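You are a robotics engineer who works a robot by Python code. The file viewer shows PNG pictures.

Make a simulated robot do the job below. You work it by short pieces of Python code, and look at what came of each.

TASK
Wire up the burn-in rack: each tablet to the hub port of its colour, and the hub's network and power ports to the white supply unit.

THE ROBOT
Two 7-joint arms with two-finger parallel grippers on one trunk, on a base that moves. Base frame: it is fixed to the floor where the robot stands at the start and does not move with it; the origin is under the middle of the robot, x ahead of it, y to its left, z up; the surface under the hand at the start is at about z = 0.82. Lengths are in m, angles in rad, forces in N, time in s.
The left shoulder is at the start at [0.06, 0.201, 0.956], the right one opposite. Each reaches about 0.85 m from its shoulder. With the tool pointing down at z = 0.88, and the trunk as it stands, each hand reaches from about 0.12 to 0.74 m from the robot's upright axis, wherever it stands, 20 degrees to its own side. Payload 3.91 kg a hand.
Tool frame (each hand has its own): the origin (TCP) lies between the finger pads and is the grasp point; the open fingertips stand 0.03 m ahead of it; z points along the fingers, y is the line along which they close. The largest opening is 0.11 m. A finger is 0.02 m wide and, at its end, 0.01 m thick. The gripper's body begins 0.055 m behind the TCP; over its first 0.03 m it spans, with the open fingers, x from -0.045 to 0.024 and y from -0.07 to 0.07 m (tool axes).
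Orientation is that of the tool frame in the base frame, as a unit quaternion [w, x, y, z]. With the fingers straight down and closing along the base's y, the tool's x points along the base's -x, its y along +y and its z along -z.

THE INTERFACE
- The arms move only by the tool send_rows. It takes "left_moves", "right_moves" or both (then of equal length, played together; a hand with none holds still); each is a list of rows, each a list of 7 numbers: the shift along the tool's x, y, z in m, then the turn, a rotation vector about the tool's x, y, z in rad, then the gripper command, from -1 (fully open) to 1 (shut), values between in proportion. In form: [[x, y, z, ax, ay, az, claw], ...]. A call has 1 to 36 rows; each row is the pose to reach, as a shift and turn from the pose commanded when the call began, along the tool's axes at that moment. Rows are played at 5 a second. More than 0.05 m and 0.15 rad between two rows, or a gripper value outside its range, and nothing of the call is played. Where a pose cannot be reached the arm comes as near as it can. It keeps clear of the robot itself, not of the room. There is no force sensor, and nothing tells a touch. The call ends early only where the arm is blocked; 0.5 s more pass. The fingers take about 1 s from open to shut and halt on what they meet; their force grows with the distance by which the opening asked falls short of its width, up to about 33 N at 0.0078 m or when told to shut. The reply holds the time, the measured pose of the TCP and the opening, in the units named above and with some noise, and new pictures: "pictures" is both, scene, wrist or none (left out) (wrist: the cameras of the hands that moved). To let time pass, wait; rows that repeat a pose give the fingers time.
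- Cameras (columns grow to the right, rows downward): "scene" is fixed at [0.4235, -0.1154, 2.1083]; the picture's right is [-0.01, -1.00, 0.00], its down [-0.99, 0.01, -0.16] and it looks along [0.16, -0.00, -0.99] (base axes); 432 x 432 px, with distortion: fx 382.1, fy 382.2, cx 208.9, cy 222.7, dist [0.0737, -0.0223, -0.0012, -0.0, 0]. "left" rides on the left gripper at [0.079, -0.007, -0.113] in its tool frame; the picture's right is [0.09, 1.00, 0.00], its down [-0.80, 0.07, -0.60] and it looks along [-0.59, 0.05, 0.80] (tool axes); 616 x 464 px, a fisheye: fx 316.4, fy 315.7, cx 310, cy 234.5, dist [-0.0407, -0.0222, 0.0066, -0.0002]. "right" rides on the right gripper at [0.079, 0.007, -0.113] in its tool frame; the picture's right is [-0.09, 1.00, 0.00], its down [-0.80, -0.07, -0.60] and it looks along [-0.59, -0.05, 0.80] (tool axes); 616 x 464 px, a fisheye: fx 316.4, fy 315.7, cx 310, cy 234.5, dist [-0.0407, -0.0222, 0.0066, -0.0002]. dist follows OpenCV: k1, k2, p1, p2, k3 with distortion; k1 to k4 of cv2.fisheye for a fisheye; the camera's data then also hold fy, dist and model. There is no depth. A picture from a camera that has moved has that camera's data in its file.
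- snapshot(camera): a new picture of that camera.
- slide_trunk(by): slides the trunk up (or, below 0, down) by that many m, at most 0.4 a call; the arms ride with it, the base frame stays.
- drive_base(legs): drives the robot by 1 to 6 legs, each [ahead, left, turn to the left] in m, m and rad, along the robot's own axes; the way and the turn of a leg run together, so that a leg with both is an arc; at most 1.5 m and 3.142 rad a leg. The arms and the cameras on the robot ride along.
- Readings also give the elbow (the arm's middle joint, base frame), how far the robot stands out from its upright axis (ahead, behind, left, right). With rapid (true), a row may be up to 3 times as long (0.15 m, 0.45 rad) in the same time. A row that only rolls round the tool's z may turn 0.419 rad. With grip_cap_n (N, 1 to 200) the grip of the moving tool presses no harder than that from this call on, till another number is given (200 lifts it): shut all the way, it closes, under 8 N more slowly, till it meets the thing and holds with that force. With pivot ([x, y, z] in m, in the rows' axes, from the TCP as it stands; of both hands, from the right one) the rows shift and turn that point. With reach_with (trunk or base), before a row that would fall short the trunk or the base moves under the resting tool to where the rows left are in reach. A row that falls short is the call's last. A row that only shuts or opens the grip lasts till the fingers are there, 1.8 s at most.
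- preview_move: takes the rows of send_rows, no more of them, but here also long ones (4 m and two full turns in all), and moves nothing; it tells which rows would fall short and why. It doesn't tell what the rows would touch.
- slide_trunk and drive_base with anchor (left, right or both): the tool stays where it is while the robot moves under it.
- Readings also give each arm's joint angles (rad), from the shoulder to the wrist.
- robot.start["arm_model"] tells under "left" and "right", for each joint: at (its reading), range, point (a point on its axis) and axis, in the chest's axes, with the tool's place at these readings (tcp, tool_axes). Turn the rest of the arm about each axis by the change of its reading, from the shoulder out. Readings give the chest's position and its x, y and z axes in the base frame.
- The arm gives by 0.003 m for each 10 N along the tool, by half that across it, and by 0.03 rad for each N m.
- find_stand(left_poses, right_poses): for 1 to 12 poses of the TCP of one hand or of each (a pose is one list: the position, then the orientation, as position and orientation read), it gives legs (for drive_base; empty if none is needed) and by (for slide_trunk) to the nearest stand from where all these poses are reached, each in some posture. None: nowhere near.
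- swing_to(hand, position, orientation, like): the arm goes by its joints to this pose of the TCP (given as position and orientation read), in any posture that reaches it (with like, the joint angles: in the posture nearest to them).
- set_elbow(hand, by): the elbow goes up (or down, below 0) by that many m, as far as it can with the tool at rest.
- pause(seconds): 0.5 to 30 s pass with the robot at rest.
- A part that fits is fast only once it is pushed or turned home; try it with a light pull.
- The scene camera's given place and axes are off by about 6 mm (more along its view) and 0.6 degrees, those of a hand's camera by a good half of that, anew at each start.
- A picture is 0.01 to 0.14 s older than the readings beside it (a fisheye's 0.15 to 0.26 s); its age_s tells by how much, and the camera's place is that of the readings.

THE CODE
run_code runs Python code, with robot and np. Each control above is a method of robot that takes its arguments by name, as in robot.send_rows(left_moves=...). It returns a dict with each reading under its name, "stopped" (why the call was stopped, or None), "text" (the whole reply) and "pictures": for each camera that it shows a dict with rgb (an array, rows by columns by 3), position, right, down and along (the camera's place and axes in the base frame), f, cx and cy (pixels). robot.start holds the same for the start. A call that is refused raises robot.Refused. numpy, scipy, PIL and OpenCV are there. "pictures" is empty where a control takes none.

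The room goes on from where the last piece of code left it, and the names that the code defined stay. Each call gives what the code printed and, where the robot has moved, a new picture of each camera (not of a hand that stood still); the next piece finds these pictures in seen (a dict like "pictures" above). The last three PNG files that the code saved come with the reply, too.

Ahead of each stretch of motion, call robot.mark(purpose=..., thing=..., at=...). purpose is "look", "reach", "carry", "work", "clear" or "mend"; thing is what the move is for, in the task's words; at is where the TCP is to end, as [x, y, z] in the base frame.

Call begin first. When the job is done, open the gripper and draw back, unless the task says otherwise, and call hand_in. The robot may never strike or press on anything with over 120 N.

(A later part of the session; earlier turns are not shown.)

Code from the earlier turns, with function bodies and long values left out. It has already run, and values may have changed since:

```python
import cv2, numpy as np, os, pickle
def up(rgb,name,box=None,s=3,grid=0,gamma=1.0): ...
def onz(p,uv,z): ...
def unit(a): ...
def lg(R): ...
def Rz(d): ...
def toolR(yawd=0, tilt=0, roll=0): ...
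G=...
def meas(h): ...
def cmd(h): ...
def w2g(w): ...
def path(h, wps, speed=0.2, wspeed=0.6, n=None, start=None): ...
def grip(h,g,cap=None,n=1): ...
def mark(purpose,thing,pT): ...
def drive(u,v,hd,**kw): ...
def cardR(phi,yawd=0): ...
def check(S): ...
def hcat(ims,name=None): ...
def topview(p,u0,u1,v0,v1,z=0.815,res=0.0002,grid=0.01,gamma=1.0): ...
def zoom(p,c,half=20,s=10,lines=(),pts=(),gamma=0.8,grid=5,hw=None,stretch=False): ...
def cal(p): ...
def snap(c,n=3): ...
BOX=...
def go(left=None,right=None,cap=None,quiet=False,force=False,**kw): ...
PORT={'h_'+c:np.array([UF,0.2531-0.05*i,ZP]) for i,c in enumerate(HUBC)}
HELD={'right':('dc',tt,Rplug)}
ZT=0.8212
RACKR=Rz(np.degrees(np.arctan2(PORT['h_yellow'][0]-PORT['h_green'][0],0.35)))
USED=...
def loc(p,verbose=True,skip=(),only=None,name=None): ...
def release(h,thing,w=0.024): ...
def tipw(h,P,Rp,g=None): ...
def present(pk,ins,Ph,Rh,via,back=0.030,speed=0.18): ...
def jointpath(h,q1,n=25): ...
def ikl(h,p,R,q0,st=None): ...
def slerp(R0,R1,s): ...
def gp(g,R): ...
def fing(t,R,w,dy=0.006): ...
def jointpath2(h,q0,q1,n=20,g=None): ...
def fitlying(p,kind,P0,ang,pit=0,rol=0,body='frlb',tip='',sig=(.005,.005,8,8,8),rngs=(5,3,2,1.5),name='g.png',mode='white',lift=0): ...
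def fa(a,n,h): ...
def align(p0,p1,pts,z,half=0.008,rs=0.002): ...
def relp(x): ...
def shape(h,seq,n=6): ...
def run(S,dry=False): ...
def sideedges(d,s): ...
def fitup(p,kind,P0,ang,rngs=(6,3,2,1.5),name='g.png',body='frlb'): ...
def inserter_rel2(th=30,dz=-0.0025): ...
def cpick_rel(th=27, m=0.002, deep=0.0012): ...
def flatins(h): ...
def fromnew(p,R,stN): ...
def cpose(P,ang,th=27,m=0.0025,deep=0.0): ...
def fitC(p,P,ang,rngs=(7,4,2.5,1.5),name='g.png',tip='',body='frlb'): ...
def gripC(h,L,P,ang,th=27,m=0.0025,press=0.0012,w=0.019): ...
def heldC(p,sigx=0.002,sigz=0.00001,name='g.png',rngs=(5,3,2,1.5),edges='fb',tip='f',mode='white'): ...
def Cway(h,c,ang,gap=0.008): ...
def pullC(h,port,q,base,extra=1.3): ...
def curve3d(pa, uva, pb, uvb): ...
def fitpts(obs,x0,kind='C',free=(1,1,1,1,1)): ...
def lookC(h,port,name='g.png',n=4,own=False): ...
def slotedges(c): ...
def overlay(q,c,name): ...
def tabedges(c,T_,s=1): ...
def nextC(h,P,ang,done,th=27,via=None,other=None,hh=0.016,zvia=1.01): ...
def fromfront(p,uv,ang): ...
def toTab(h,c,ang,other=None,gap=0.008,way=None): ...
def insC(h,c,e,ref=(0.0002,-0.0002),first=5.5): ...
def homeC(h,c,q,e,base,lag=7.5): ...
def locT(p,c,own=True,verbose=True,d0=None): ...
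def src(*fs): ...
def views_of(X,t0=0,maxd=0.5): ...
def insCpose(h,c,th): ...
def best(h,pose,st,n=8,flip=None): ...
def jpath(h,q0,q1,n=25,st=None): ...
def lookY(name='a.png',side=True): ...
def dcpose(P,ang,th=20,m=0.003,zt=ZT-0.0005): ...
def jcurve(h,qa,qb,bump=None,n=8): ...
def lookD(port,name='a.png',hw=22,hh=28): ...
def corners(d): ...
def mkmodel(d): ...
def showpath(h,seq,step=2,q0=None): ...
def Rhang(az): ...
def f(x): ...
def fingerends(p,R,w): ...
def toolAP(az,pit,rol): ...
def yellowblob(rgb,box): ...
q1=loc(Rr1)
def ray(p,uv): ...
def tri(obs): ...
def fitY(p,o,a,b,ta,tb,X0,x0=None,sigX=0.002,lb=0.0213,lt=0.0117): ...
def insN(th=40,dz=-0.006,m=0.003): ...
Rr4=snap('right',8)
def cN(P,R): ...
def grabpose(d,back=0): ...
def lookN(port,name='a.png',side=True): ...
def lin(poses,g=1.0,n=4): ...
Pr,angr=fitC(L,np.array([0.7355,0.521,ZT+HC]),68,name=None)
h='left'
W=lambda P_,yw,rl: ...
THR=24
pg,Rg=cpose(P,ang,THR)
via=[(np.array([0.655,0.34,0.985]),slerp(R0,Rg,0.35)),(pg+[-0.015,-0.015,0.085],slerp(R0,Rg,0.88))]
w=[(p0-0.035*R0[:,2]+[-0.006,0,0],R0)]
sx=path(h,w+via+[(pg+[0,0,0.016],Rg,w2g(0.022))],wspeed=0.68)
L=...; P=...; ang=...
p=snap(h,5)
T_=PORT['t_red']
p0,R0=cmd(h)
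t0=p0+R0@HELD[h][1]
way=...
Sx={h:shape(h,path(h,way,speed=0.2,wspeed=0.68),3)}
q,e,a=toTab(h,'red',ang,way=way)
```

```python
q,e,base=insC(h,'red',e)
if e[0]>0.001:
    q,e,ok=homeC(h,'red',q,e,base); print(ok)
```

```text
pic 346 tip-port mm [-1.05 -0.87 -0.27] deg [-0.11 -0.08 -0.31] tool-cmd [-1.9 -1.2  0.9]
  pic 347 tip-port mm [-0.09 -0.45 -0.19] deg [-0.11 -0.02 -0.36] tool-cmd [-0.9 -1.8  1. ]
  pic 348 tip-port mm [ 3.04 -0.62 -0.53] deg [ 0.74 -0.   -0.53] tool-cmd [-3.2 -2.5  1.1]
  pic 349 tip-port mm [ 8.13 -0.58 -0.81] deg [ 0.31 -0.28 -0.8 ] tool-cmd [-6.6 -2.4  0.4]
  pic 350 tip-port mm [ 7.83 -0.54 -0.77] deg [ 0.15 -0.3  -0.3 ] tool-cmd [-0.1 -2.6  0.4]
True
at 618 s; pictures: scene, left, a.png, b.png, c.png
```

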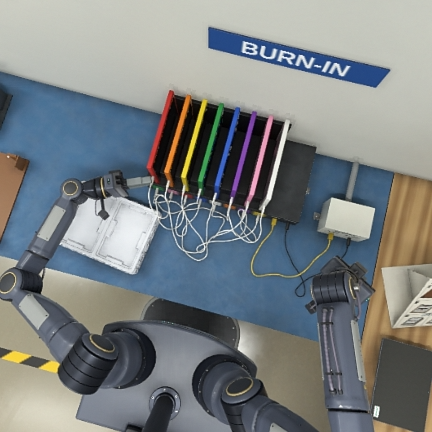

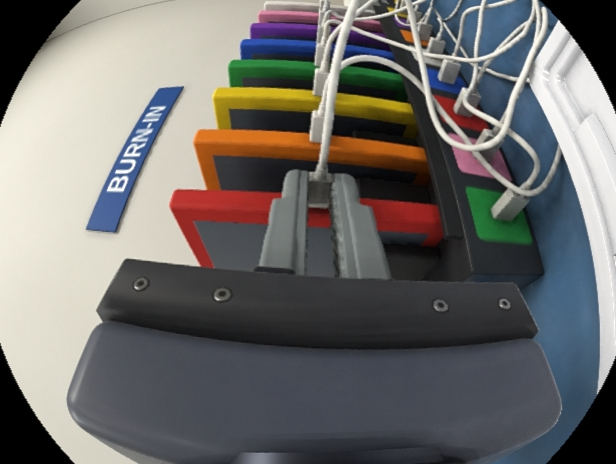

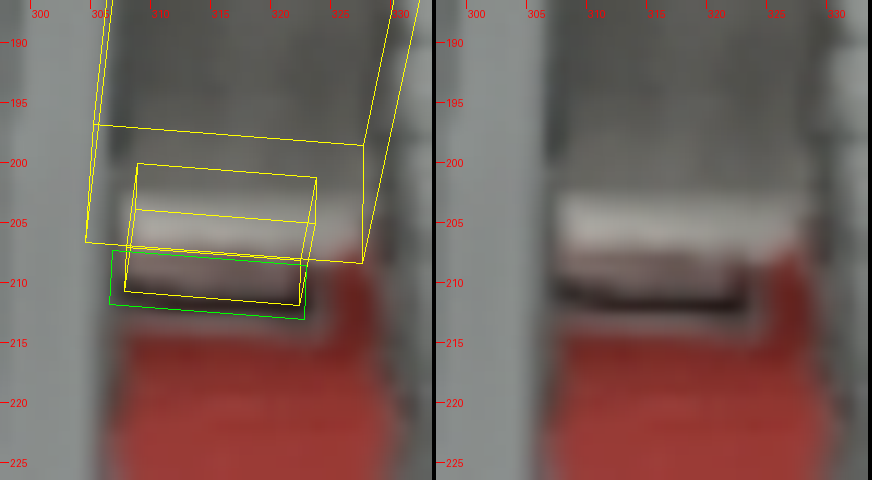

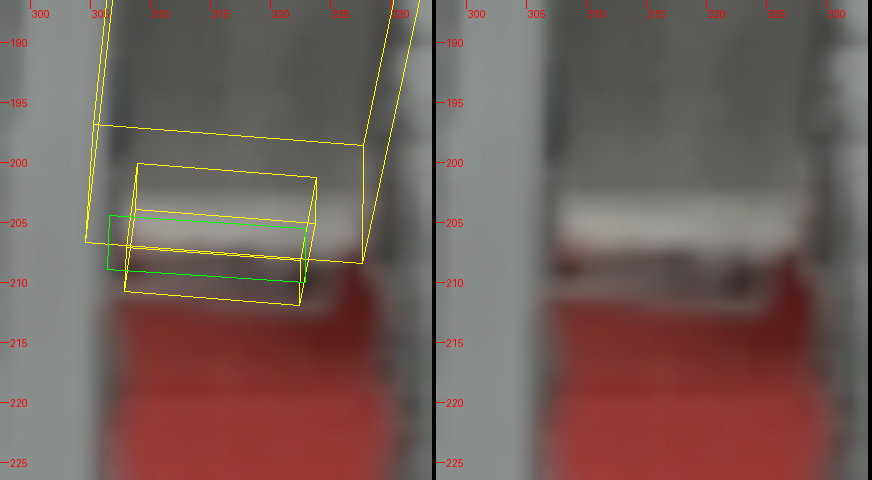

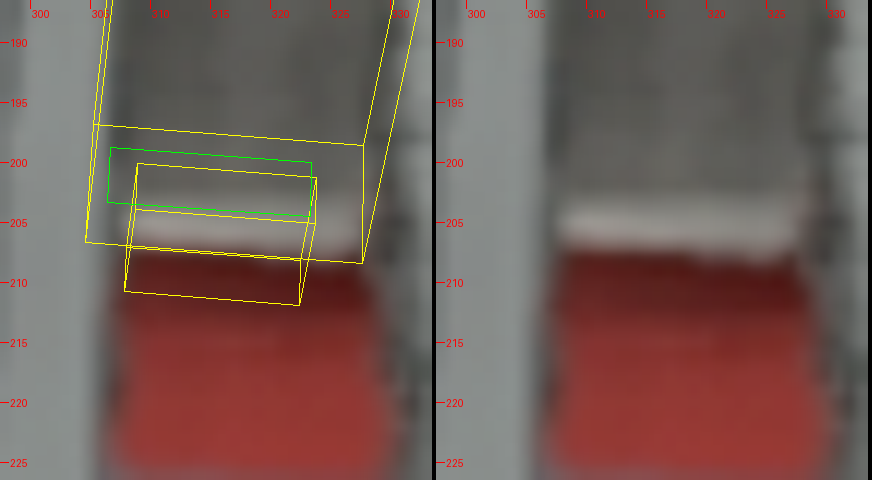

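```python
USED.add('t_red')
w0=release(h,'USB-C plug in the red tablet',0.022); p0,R0=cmd(h)
pz,Rzz=np.array([0.53,0.47,1.10]),slerp(R0,toolR(0,10),0.3)
go(left=[(w0[0]+[-0.006,0,0],R0),(np.array([0.61,0.38,1.01]),slerp(R0,Rzz,0.4)),(pz,Rzz,w2g(0.04))])
S=snap('scene',10); topview(S,0.80,0.34,0.36,-0.52,z=ZT+0.01,res=0.0006,grid=0.05,gamma=0.9).save('a.png')
S00=G.pics[0]
print([ (i,p.get('cam'),p.get('t')) for i,p in enumerate(G.pics[:16])])
```

```text
clear:  left {'finger-tablets': (np.float64(13.0), 0)}
left t=621.2 p [0.5305 0.4694 1.1019] err mm [ 0.5 -0.6  1.9] deg [-0.25  0.09  0.1 ] w 0.0395 elb [0.16 0.58 1.15] q [ 1.63  1.12  1.72  1.41 -0.4   1.46  0.08]
[(0, None, None), (1, 'right', None), (2, 'left', None), (3, 'right', 4.2), (4, 'left', 4.2), (5, 'scene', 4.2), (6, 'right', 6.0), (7, 'right', 9.6), (8, 'left', 9.6), (9, 'right', 11.9), (10, 'right', 12.6), (11, 'right', 13.7), (12, 'left', 13.7), (13, 'right', 18.5), (14, 'left', 18.5), (15, 'scene', 18.5)]
at 621 s; pictures: scene, left, a.png
```

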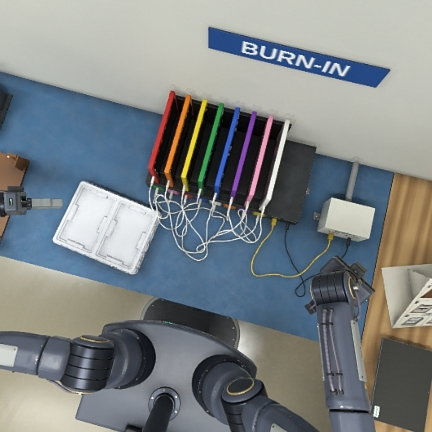

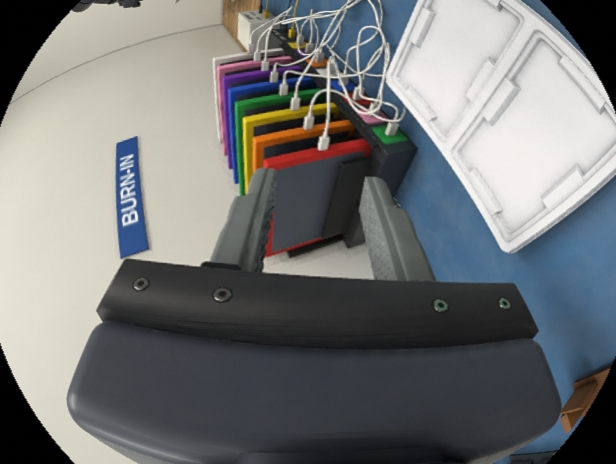

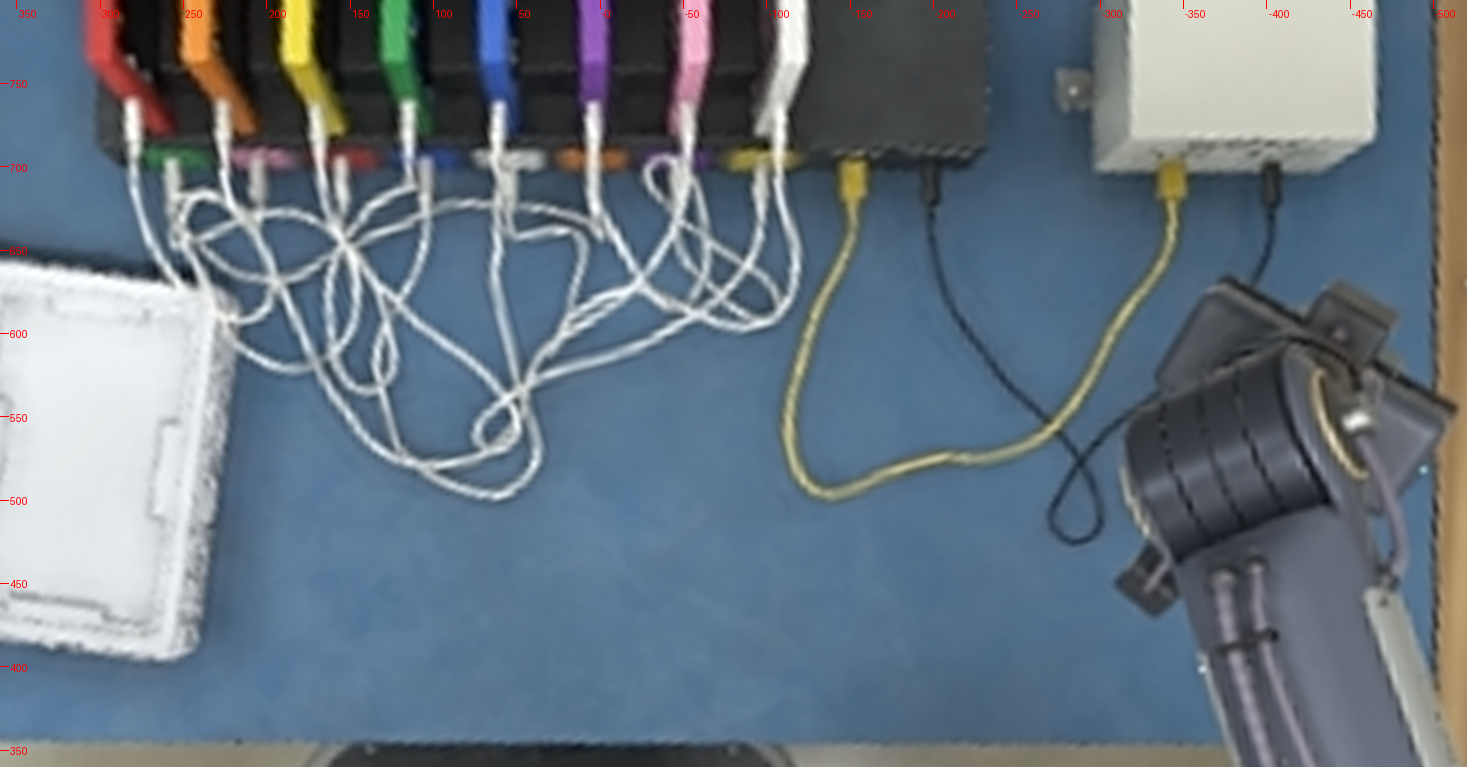

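```python
hcat([up(S00['rgb'],None,None,2,0,0.9),up(S['rgb'],None,None,2,0,0.9)],'a.png')
hcat([up(cal(G.pics[i])['rgb'],None,None,1,0,0.9) for i in (1,2)],'b.png')
hcat([up(cal(G.pics[i])['rgb'],None,None,1,0,0.9) for i in (7,8)],'c.png')
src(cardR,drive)
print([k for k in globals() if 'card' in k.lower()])
```

```text
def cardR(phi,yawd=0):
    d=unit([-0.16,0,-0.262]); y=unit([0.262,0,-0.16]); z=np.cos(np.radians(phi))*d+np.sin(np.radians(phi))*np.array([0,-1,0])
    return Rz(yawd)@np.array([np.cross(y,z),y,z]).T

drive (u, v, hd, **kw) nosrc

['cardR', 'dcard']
at 621 s; pictures: a.png, b.png, c.png
```

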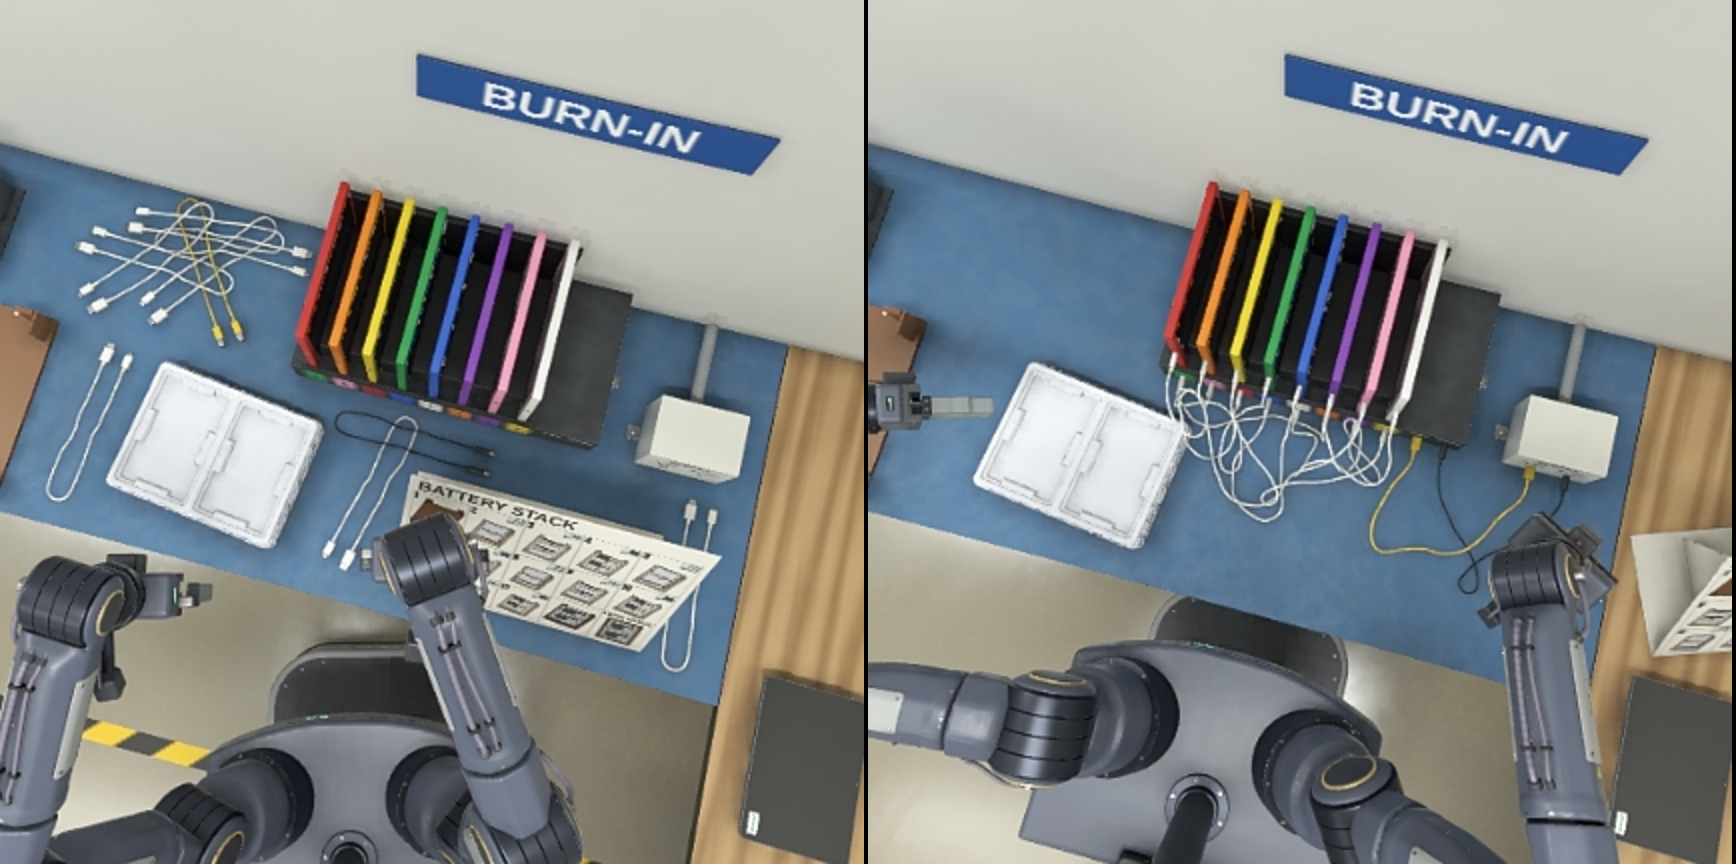

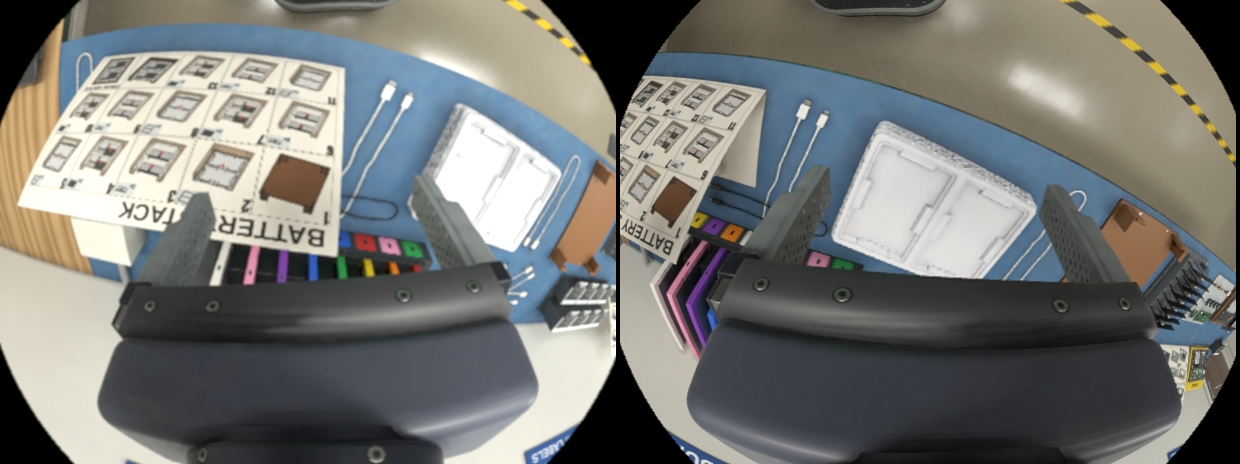

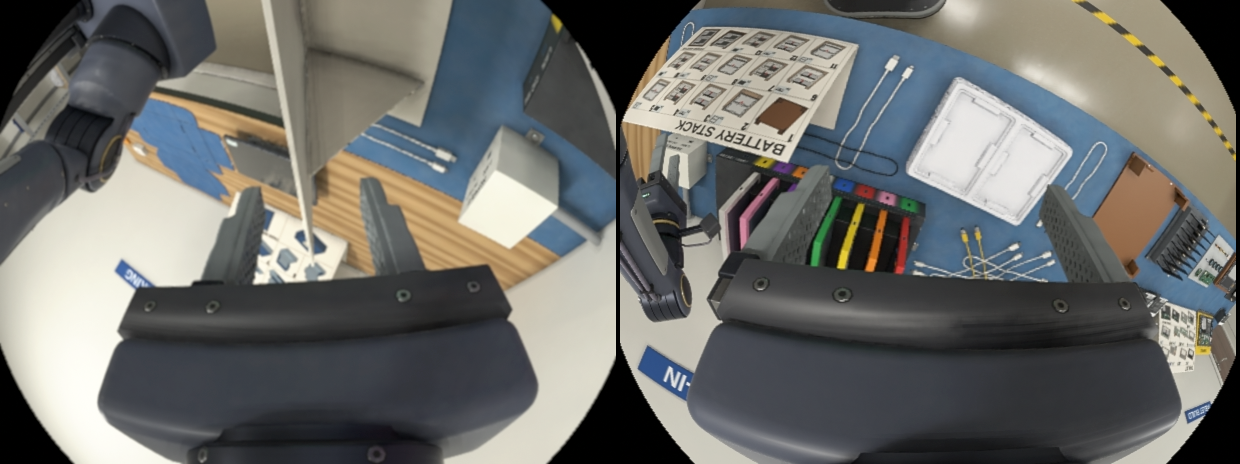

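```python
print({k:v for k,v in G.r.items() if 'out' in k or 'chest' in k})
pr=snap('right',8); qr=loc(pr)
def cardwire(p,yaw):
    Q=Rz(yaw); o=np.array(p)-Q@(G.card_home[0]*[0,0,0])
    rel=lambda X:(np.array(X)-G.card_home[0])@Q.T+o
    return [rel([[0.40,0.045,ZT],[0.56,0.045,1.083],[0.56,-0.38,1.083],[0.40,-0.38,ZT],[0.40,0.045,ZT],[0.60,0.045,ZT],[0.60,-0.38,ZT],[0.40,-0.38,ZT]])]
def dense(L,n=12): return [np.concatenate([np.linspace(a,b,n) for a,b in zip(l[:-1],l[1:])]) for l in L]
hcat([zoom(qr,(210,145),140,3,hw=110,lines=dense(cardwire(G.card_park[0],20)),grid=50),zoom(cal(G.pics[2]),(90,170),140,3,hw=90,lines=dense(cardwire(G.card_home[0],0)),grid=50)],'a.png')
Sx0=dict(S); Sx0['rgb']=S00['rgb']
hcat([zoom(Sx0,(280,285),70,5,hw=95,lines=cardwire(G.card_home[0],0),grid=20),zoom(S,(395,295),70,5,hw=37,lines=cardwire(G.card_park[0],20),grid=20)],'b.png')
up(G.pics[309]['rgb'],'c.png',(150,0,550,200),3,20,0.7)
```

```text
{"left joints allow a turn about the tool's z of": [3.491, -3.665], 'stands out': [0.466, 0.287, 0.659, 0.413], 'chest position': [0.1229, 0.0071, 1.1142], 'chest axes': [[0.9633, -0.2684, -0.001], [0.2684, 0.9633, -0.0008], [0.0012, 0.0004, 1.0]]}
loc 352 right tool-cmd [-1.69  1.53 -0.73] [-0.11  0.13  0.17] {} edges 3 med 0.06
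at 621 s; pictures: a.png, b.png, c.png
```

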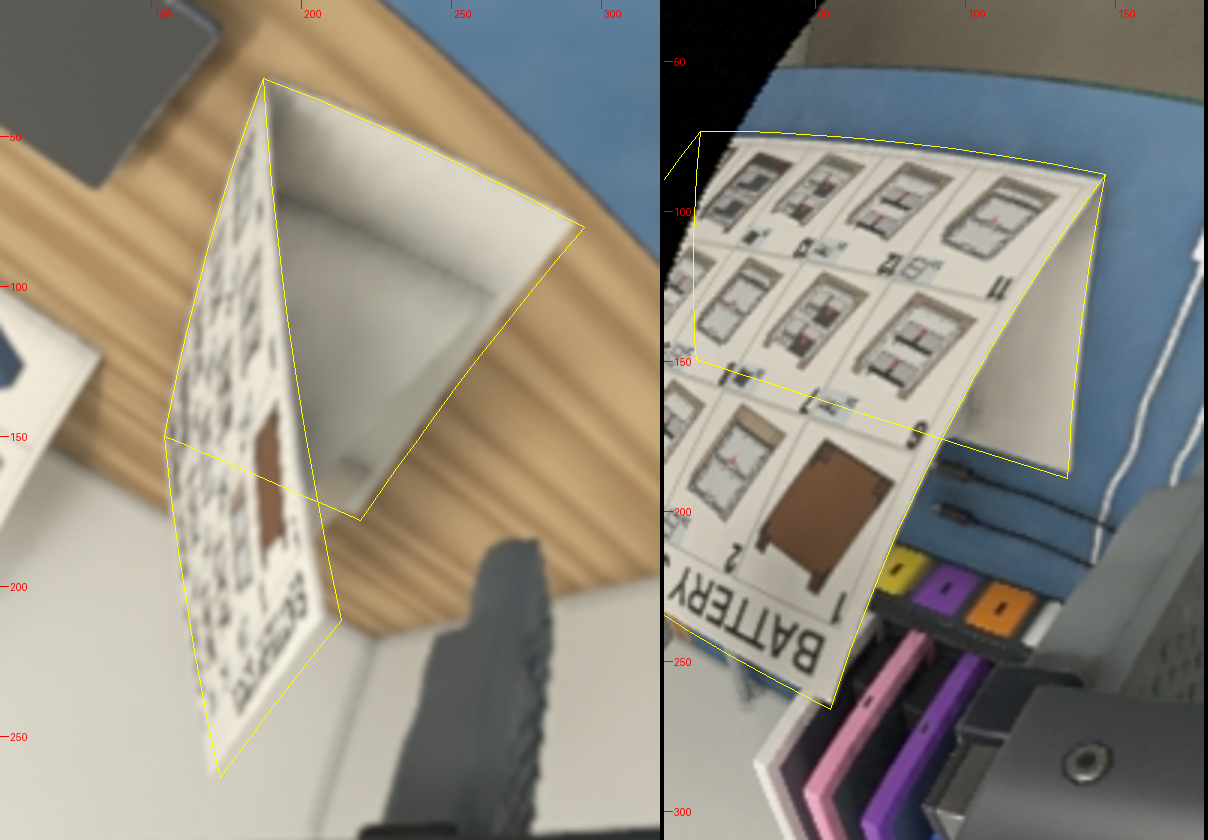

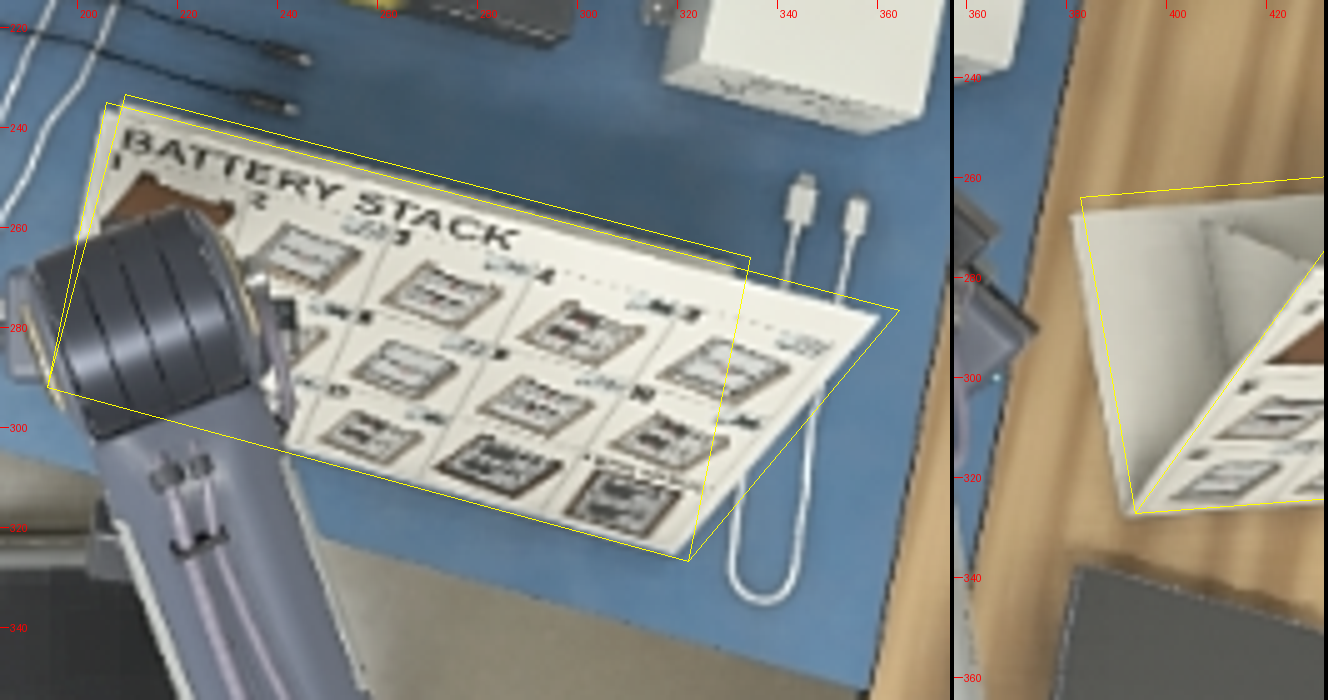

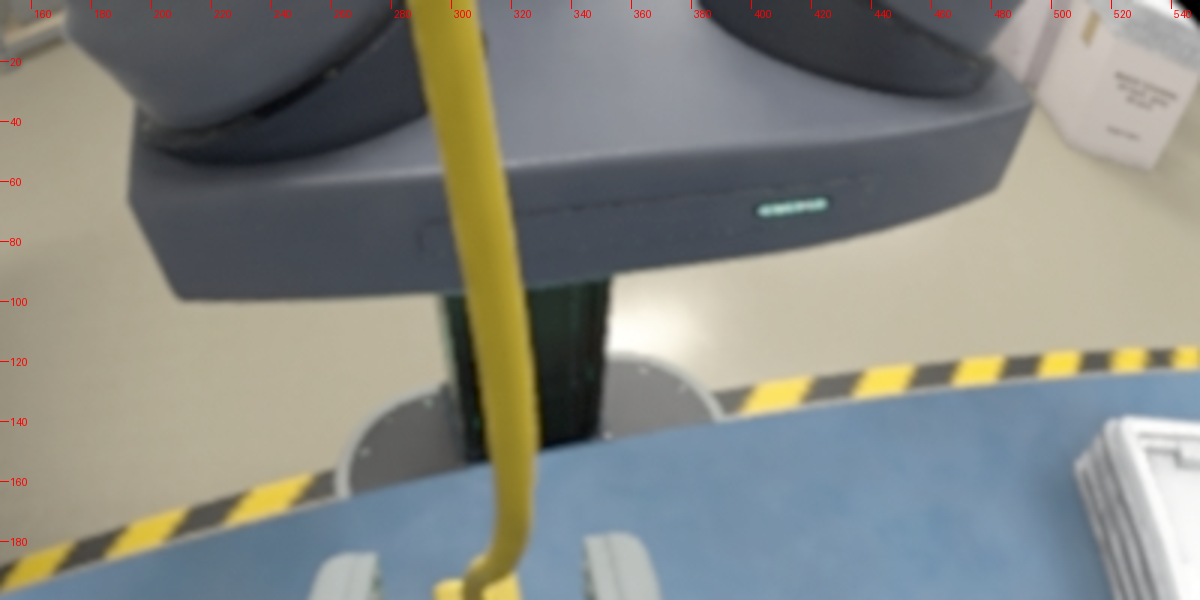

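```python
p309=cal(G.pics[309]); X,r_=tri([(p309,(414,68.3)),(q1,(164,65)),(Rr4,(308,68))]); print(X,r_)
o,d=ray(p309,(400,84)); print('bottom edge',o+d*(X[0]-o[0])/d[0]); o,d=ray(p309,(400,47)); print('top edge',o+d*(X[0]-o[0])/d[0])
Rc=G.card_home[1]; Hc=G.card_home[0]; Pk=G.card_park[0]
cp=lambda u,v,dz,yw:(np.array([u,v,Hc[2]+dz]),Rz(yw)@Rc)
wayc=[(Pk,G.card_park[1]),cp(0.665,-0.735,0.05,20),cp(0.60,-0.56,0.065,12),cp(0.47,-0.33,0.065,3),cp(0.405,-0.18,0.05,0),cp(0.405,-0.175,0.004,0),cp(0.535,-0.175,0.002,0)]
for st in [(0.10,-0.14,0,1.114),(0.10,-0.10,8,1.114),(0.08,-0.12,10,1.114),(0.09,-0.10,15,1.114)]:
    print(st,[best('right',w_,st,n=6) for w_ in wayc])
```

```text
[0.2952 0.0993 0.9082] [array([0.3, 0.2]), array([0.5, 0.4]), array([-0.4, -0.8])]
bottom edge [0.2952 0.0829 0.8771]
top edge [0.2952 0.0707 0.9514]
(0.1, -0.14, 0, 1.114) [0.37, 0.34, 0.56, 0.34, 0.19, 0.31, 0.13]
(0.1, -0.1, 8, 1.114) [0.38, 0.35, 0.67, 0.46, 0.27, 0.4, 0.26]
(0.08, -0.12, 10, 1.114) [0.33, 0.3, 0.62, 0.41, 0.24, 0.37, 0.21]
(0.09, -0.1, 15, 1.114) [0.44, 0.42, 0.71, 0.5, 0.29, 0.42, 0.3]
at 621 s; pictures: none, as the robot has not moved
```

```python
wayc=[(Pk,G.card_park[1]),cp(0.665,-0.735,0.05,20),cp(0.60,-0.56,0.065,12),cp(0.48,-0.33,0.06,3),cp(0.42,-0.18,0.045,0),cp(0.42,-0.175,0.004,0),cp(0.535,-0.175,0.002,0)]
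for st in [(0.05,-0.15,15,1.114),(0.055,-0.17,15,1.114),(0.05,-0.16,22,1.114)]:
    print(st,[best('right',w_,st,n=6) for w_ in wayc])
import dis
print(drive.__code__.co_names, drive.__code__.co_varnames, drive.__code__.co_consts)
```

```text
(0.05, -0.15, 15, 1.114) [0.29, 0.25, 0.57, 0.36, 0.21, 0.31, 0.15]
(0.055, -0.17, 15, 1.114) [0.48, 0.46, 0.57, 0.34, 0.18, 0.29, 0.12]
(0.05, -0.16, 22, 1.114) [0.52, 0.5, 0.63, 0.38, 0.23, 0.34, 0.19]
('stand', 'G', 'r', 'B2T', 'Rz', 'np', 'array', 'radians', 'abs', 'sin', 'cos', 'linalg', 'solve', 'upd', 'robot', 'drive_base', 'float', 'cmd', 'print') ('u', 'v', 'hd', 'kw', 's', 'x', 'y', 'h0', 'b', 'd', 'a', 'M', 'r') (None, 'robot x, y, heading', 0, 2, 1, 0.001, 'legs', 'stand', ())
at 621 s; pictures: none, as the robot has not moved
```

```python
mark('reach','instruction card that was set aside, to put it back',Pk)
drive(0.055,-0.155,20)
print(cmd('right'),meas('right'),G.r['right_joint angles'])
pr=snap('right',6); qr=loc(pr); print(qr['T'][0]-pr['T'][0])
hcat([zoom(x_,(230,140),140,3,hw=120,lines=dense(cardwire(Pk,20)),grid=50) for x_ in (pr,qr)],'a.png')
```

```text
stand [ 0.0586 -0.1502 20.3555  1.1148]
(array([ 0.5899, -0.349 ,  1.1575]), array([[-0.8697,  0.2351,  0.4339],
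       [ 0.09  ,  0.9401, -0.3288],
       [-0.4852, -0.2469, -0.8388]])) (array([ 0.5899, -0.349 ,  1.1575]), array([[-0.8697,  0.2351,  0.4339],
       [ 0.09  ,  0.9401, -0.3288],
       [-0.4852, -0.2469, -0.8388]])) [0.956, 0.106, 1.04, 1.874, -1.061, 1.14, 0.979]
loc 353 right tool-cmd [-0.03 -2.1  -1.47] [-0.18  0.01  0.03] {} edges 11 med 0.22
[-0.0001 -0.0018 -0.0017]
at 623 s; pictures: scene, right, left, a.png
```

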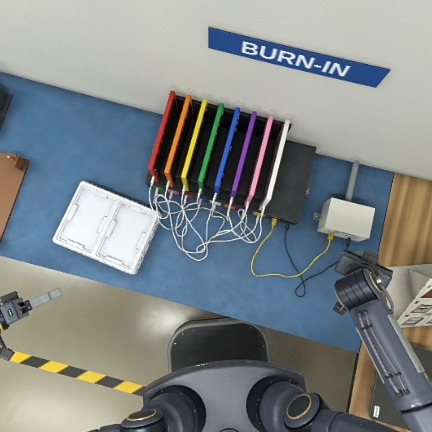

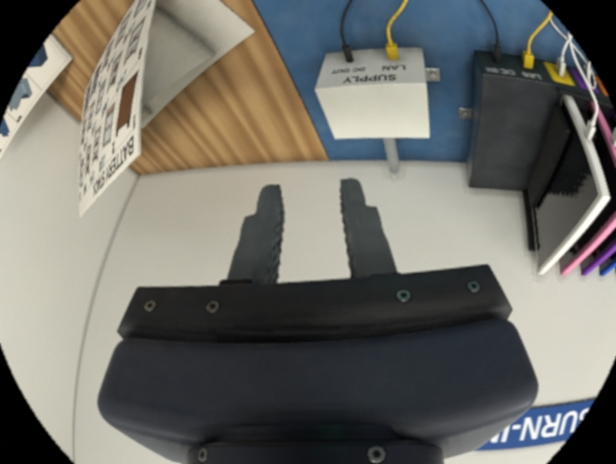

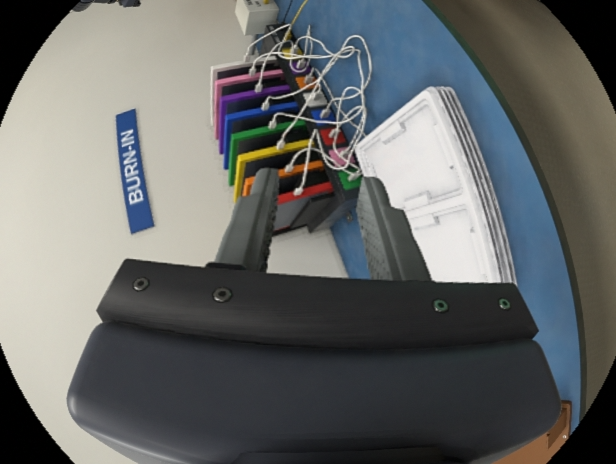

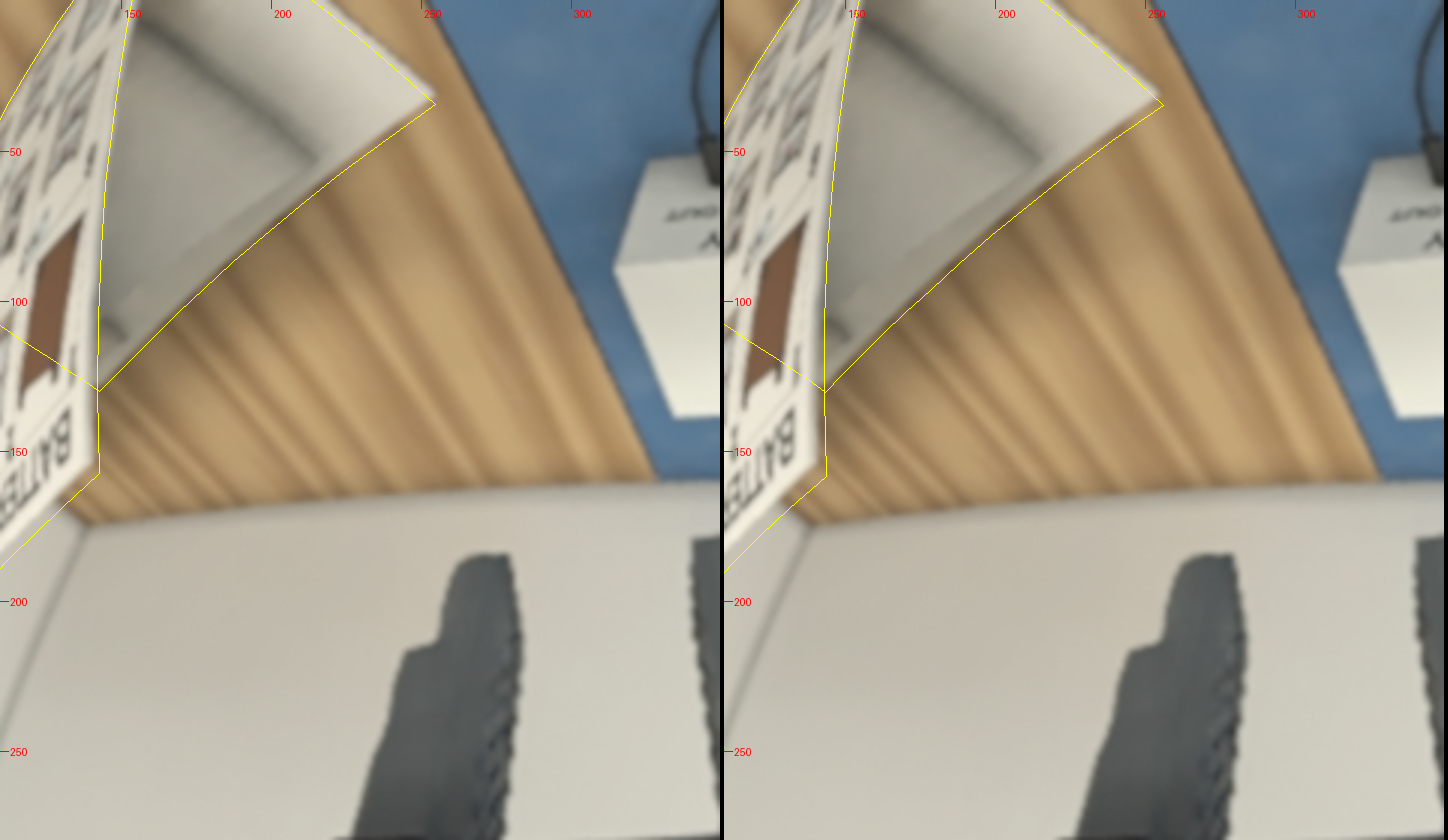

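```python
BOXcard=BOX.pop('card',None)
Rk=G.card_park[1]; dk=Rz(20)@unit([-0.16,0,-0.262]); p0,R0=cmd('right')
wr=[(np.array([0.655,-0.58,1.165]),slerp(R0,Rk,0.65)),(Pk-0.075*dk+[-0.004,0.012,0],Rk),(Pk-0.045*dk,Rk,w2g(0.035))]
sr_=path('right',wr); showpath('right',sr_,3)
ext=lin([wr[-1][:2]]+wayc,n=3); print(len(sr_),len(ext),check({'right':sr_+ext[:36-len(sr_)]}))
run({'right':sr_})
pr=snap('right',5); zoom(pr,(308,150),140,3,hw=120,lines=dense(cardwire(Pk,20),30),grid=50).save('a.png')
```

```text
[ 0.593 -0.36   1.159] [ 0.97  0.11  1.02  1.86 -1.06  1.15  0.98] 0.0 0.79 [ 0.25 -0.45  1.42]
[ 0.62  -0.462  1.164] [ 1.01  0.23  0.91  1.64 -1.15  1.33  0.96] 0.0002 0.68 [ 0.28 -0.47  1.4 ]
[ 0.652 -0.571  1.165] [ 0.96  0.45  0.78  1.26 -1.29  1.55  0.92] 0.0 0.46 [ 0.34 -0.49  1.36]
[ 0.695 -0.684  1.151] [ 0.82  0.81  0.62  0.55 -1.48  1.7   0.69] 0.0001 0.31 [ 0.43 -0.49  1.27]
[ 0.692 -0.737  1.112] [ 0.78  1.03  0.56  0.15 -1.54  1.68  0.54] 0.0002 0.11 [ 0.46 -0.48  1.21]
13 21 (False, '34 rows: right hand would fall short: row 11, 12 (row 11: joint 4 at its end (1 is at the shoulder); short by 0.004 m and 0.017 rad; another posture of the arm reaches the last pose; with reach_with the robot looks for a place from which the rows are in reach)')
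13 rows: right hand would fall short: row 11, 12 (row 11: joint 4 at its end (1 is at the shoulder); short by 0.004 m and 0.017 rad; another posture of the arm reaches the last pose; with reach_with the robot looks for a place from which the rows are in reach) 
Traceback (most recent call last):
  File "code326", line 6, in <module>
    run({'right':sr_})
    ~~~^^^^^^^^^^^^^^^
  File "code151", line 9, in run
    if not(ok and ok2): raise RuntimeError('preview failed')
                        ^^^^^^^^^^^^^^^^^^^^^^^^^^^^^^^^^^^^
RuntimeError: preview failed
at 623 s; pictures: scene
```

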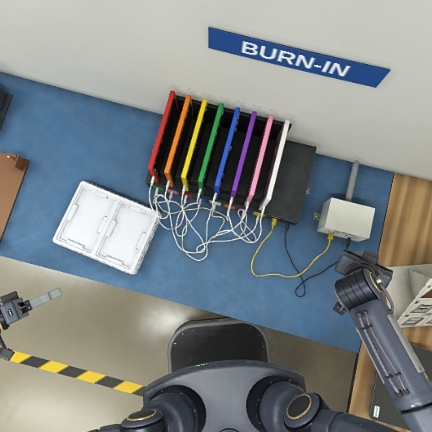

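```python
ak=Rz(20)@np.array([0,1.,0])
pre=Pk-0.052*dk+0.075*ak
wr=[(np.array([0.645,-0.54,1.15]),slerp(R0,Rk,0.75)),(pre,Rk,w2g(0.035))]
sr_=path('right',wr); showpath('right',sr_,3)
ext=lin([wr[-1][:2],(Pk-0.015*dk+0.015*ak,Rk)]+wayc,n=3); showpath('right',ext,2,np.array([0.9,0.7,0.7,0.9,-1.4,1.6,0.8])); ok=check({'right':sr_+ext[:36-len(sr_)]}); print(len(sr_),len(ext),ok)
if ok[0]:
    run({'right':sr_})
    pr=snap('right',5); zoom(pr,(308,150),140,3,hw=120,lines=dense(cardwire(Pk,20),30),grid=50).save('a.png')
```

```text
[ 0.593 -0.356  1.157] [ 0.95  0.12  1.03  1.86 -1.08  1.17  1.  ] 0.0001 0.79 [ 0.26 -0.45  1.42]
[ 0.616 -0.429  1.156] [ 0.91  0.28  0.93  1.66 -1.19  1.42  1.09] 0.0001 0.58 [ 0.3  -0.47  1.39]
[ 0.64  -0.52   1.151] [ 0.88  0.46  0.79  1.36 -1.29  1.64  1.1 ] 0.0001 0.37 [ 0.35 -0.49  1.36]
[ 0.663 -0.625  1.131] [ 0.88  0.66  0.66  0.98 -1.4   1.71  0.99] 0.0 0.29 [ 0.39 -0.5   1.31]
[ 0.67  -0.665  1.118] [ 0.88  0.76  0.62  0.79 -1.44  1.72  0.92] 0.0001 0.28 [ 0.41 -0.5   1.28]
[ 0.671 -0.686  1.107] [ 0.9   0.8   0.61  0.74 -1.45  1.69  0.88] 0.0001 0.32 [ 0.41 -0.51  1.27]
[ 0.672 -0.728  1.086] [ 0.93  0.88  0.59  0.6  -1.47  1.63  0.79] 0.0001 0.38 [ 0.42 -0.52  1.25]
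[ 0.671 -0.739  1.078] [ 0.94  0.9   0.59  0.57 -1.48  1.61  0.78] 0.0 0.4 [ 0.42 -0.52  1.24]
[ 0.668 -0.742  1.09 ] [ 0.94  0.88  0.59  0.56 -1.47  1.62  0.75] 0.0001 0.39 [ 0.42 -0.52  1.24]
[ 0.665 -0.735  1.123] [ 0.92  0.84  0.59  0.54 -1.47  1.66  0.71] 0.0001 0.34 [ 0.42 -0.51  1.26]
[ 0.622 -0.618  1.133] [ 0.93  0.61  0.67  1.08 -1.34  1.81  1.15] 0.0001 0.2 [ 0.38 -0.5   1.32]
[ 0.56  -0.483  1.137] [ 0.83  0.47  0.76  1.45 -1.12  1.95  1.61] 0.0 0.06 [ 0.35 -0.48  1.36]
[ 0.48  -0.33   1.133] [ 0.45  0.42  0.65  1.7  -0.72  1.98  2.13] 0.0001 0.03 [ 0.35 -0.43  1.39]
[ 0.44  -0.23   1.123] [ 0.21  0.54  0.67  1.71 -0.53  1.97  2.48] 0.0001 0.04 [ 0.39 -0.39  1.38]
[ 0.42  -0.178  1.105] [ 0.09  0.65  0.66  1.69 -0.47  1.91  2.64] 0.0 0.09 [ 0.41 -0.35  1.36]
[ 0.42  -0.175  1.077] [ 0.1   0.7   0.65  1.71 -0.5   1.85  2.66] 0.0 0.16 [ 0.42 -0.35  1.35]
[ 0.497 -0.175  1.076] [ 0.11  0.81  0.6   1.45 -0.62  1.97  2.51] 0.0001 0.03 [ 0.45 -0.33  1.32]
[ 0.535 -0.175  1.075] [ 0.    0.84  0.38  1.29 -0.6   1.98  2.33] 0.0001 0.03 [ 0.45 -0.31  1.33]
12 24 (True, '36 rows: every row is in reach')
 
right t=625.8 p [ 0.6689 -0.6656  1.1179] err mm [-0.9 -0.4  0.2] deg [-0.09  0.31 -0.05] w 0.0339 elb [ 0.41 -0.51  1.28] q [ 0.87  0.77  0.62  0.79 -1.45  1.73  0.93]
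at 626 s; pictures: scene, right, a.png
```

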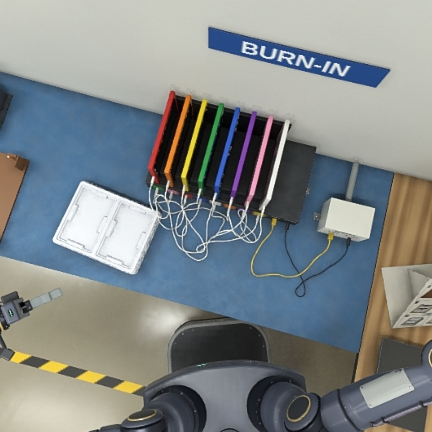

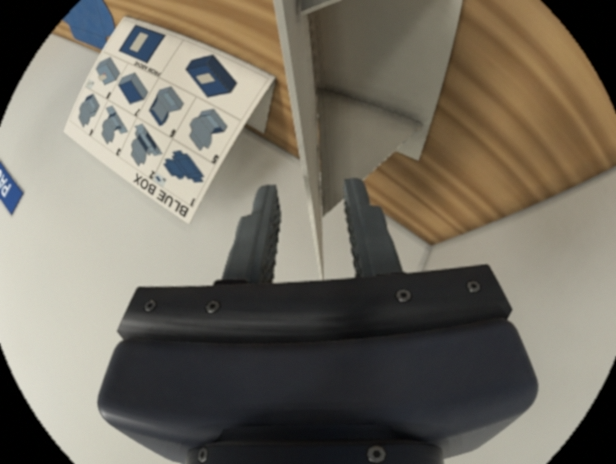

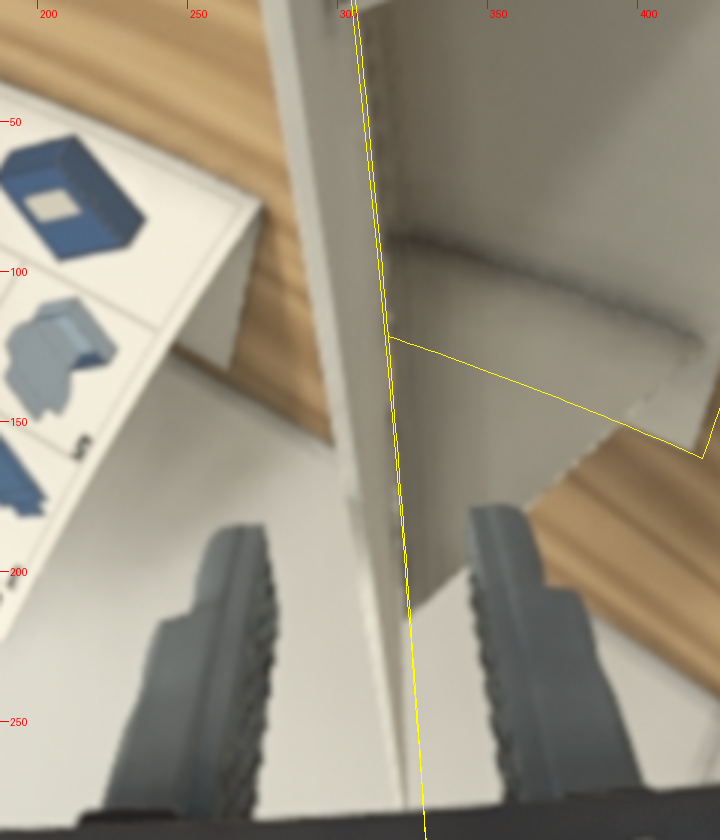

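```python
tocard=lambda X:(np.array(X)-Pk)@Rz(20)+Hc
b=tocard(onz(pr,[(421,122)],ZT+0.003)[0]); print('gusset base end',b)
o,d=ray(pr,(324,214)); oc_,dc_=tocard(o),d@Rz(20); X=oc_+dc_*(b[1]-oc_[1])/dc_[1]; print('gusset top',X)
for s in np.linspace(0,1,5):
    p_=pre+(Pk-pre)*s; print(np.round([tocard(p_+Rk@[sx*0.01,0.02,0.03]) for sx in(-1,1)],3).tolist())
```

```text
gusset base end [ 0.5796 -0.2882  0.8242]
gusset top [ 0.5235 -0.2882  1.0234]
[[0.581, -0.116, 1.089], [0.576, -0.098, 1.081]]
[[0.574, -0.134, 1.078], [0.569, -0.117, 1.07]]
[[0.568, -0.153, 1.067], [0.562, -0.136, 1.059]]
[[0.561, -0.172, 1.056], [0.556, -0.155, 1.048]]
[[0.554, -0.191, 1.045], [0.549, -0.173, 1.036]]
at 626 s; pictures: none, as the robot has not moved
```

```python
go(right=[(Pk-0.015*dk+0.018*ak,Rk,w2g(0.028)),(Pk,Rk,w2g(0.016))],speed=0.12)
grip('right',1.0); print(G.r['right_grip_width'])
wayc=[cp(0.666,-0.737,0.045,20),cp(0.60,-0.56,0.062,13),cp(0.485,-0.33,0.058,5),cp(0.425,-0.19,0.04,1),cp(0.42,-0.178,0.006,0)]
sr_=shape('right',path('right',wayc,speed=0.16,wspeed=0.4),3); showpath('right',sr_,3)
ext=lin([wayc[-1],cp(0.535,-0.175,0.002,0)]); print(len(sr_),check({'right':sr_+ext}))
for s in sr_[::3]:
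    yw=np.degrees(lg(s[1]@Rc.T))[2]; Wc=cardwire(s[0],yw)[0]; print(np.round(Wc[[0,5,6,3]],3).tolist())
```

```text
right t=627.4 p [ 0.6717 -0.7478  1.0734] err mm [ 1.7 -2.8  0.1] deg [0.3  0.3  0.32] w 0.0160 elb [ 0.43 -0.52  1.24] q [ 0.93  0.91  0.56  0.54 -1.46  1.59  0.75]
right t=628.3 p [ 0.6712 -0.7466  1.0751] err mm [ 1.2 -1.6  1.8] deg [-0.13 -0.41  0.12] w 0.0029 elb [ 0.43 -0.53  1.24] q [ 0.94  0.9   0.57  0.56 -1.46  1.58  0.77]
0.0029
[ 0.67  -0.745  1.077] [ 0.94  0.9   0.57  0.57 -1.46  1.59  0.77] 0.0001 0.41 [ 0.42 -0.52  1.24]
[ 0.661 -0.725  1.12 ] [ 0.92  0.81  0.58  0.62 -1.44  1.67  0.78] 0.0001 0.34 [ 0.41 -0.52  1.27]
[ 0.63  -0.638  1.133] [ 0.92  0.63  0.63  1.02 -1.35  1.77  1.09] 0.0 0.24 [ 0.38 -0.51  1.32]
[ 0.59  -0.538  1.135] [ 0.85  0.51  0.68  1.32 -1.21  1.88  1.41] 0.0 0.13 [ 0.36 -0.49  1.35]
[ 0.546 -0.451  1.134] [ 0.76  0.45  0.74  1.53 -1.05  1.95  1.71] 0.0 0.06 [ 0.35 -0.47  1.37]
[ 0.502 -0.364  1.132] [ 0.56  0.43  0.7   1.66 -0.83  1.98  2.01] 0.0001 0.03 [ 0.36 -0.45  1.38]
[ 0.459 -0.27   1.128] [ 0.29  0.49  0.66  1.71 -0.62  1.98  2.33] 0.0 0.03 [ 0.38 -0.41  1.38]
[ 0.426 -0.193  1.108] [ 0.12  0.63  0.66  1.69 -0.49  1.92  2.6 ] 0.0 0.08 [ 0.41 -0.36  1.37]
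[ 0.42  -0.178  1.079] [ 0.1   0.7   0.64  1.71 -0.5   1.85  2.66] 0.0001 0.16 [ 0.42 -0.35  1.35]
25 (True, '29 rows: every row is in reach')
[[0.458, -0.596, 0.825], [0.646, -0.528, 0.825], [0.792, -0.927, 0.825], [0.604, -0.996, 0.825]]
[[0.452, -0.573, 0.868], [0.641, -0.508, 0.868], [0.78, -0.909, 0.868], [0.591, -0.975, 0.868]]
[[0.43, -0.474, 0.881], [0.623, -0.42, 0.881], [0.737, -0.829, 0.881], [0.545, -0.883, 0.881]]
[[0.4, -0.362, 0.883], [0.596, -0.319, 0.883], [0.686, -0.735, 0.883], [0.49, -0.777, 0.883]]
[[0.366, -0.265, 0.882], [0.564, -0.233, 0.882], [0.632, -0.653, 0.882], [0.434, -0.685, 0.882]]
[[0.332, -0.17, 0.88], [0.531, -0.148, 0.88], [0.576, -0.57, 0.88], [0.378, -0.592, 0.88]]
[[0.298, -0.068, 0.876], [0.498, -0.056, 0.876], [0.524, -0.48, 0.876], [0.324, -0.492, 0.876]]
[[0.274, 0.017, 0.855], [0.474, 0.02, 0.855], [0.482, -0.405, 0.855], [0.282, -0.408, 0.855]]
[[0.272, 0.034, 0.827], [0.472, 0.034, 0.827], [0.472, -0.391, 0.827], [0.272, -0.391, 0.827]]
at 628 s; pictures: scene, right
```

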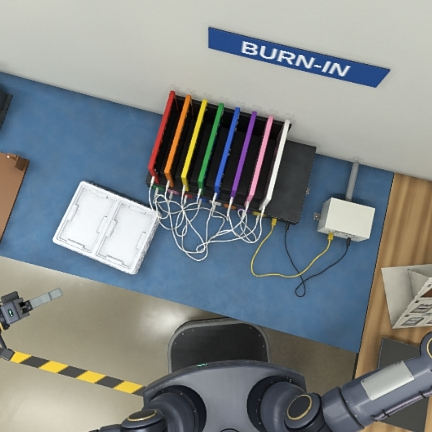

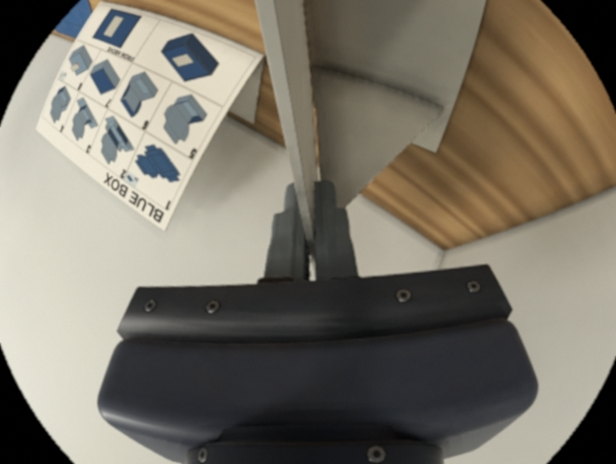

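```python
mark('carry','instruction card, back to its place',Hc+[-0.012,-0.008,0])
run({'right':sr_})
S=snap('scene',5); s=cmd('right'); zoom(S,(270,280),75,5,hw=110,lines=cardwire(s[0],0),grid=20).save('a.png')
pl=snap('left',4); zoom(pl,(330,70),70,5,hw=130,lines=dense(cardwire(s[0],0)),grid=20).save('b.png')
```

```text
right t=633.7 p [ 0.4224 -0.1804  1.0851] err mm [ 2.4 -2.4  5.8] deg [ 1.61 -1.17  1.21] w 0.0033 elb [ 0.4  -0.34  1.37] q [-0.01  0.62  0.5   1.72 -0.46  1.81  2.55]
at 634 s; pictures: scene, right, a.png, b.png
```

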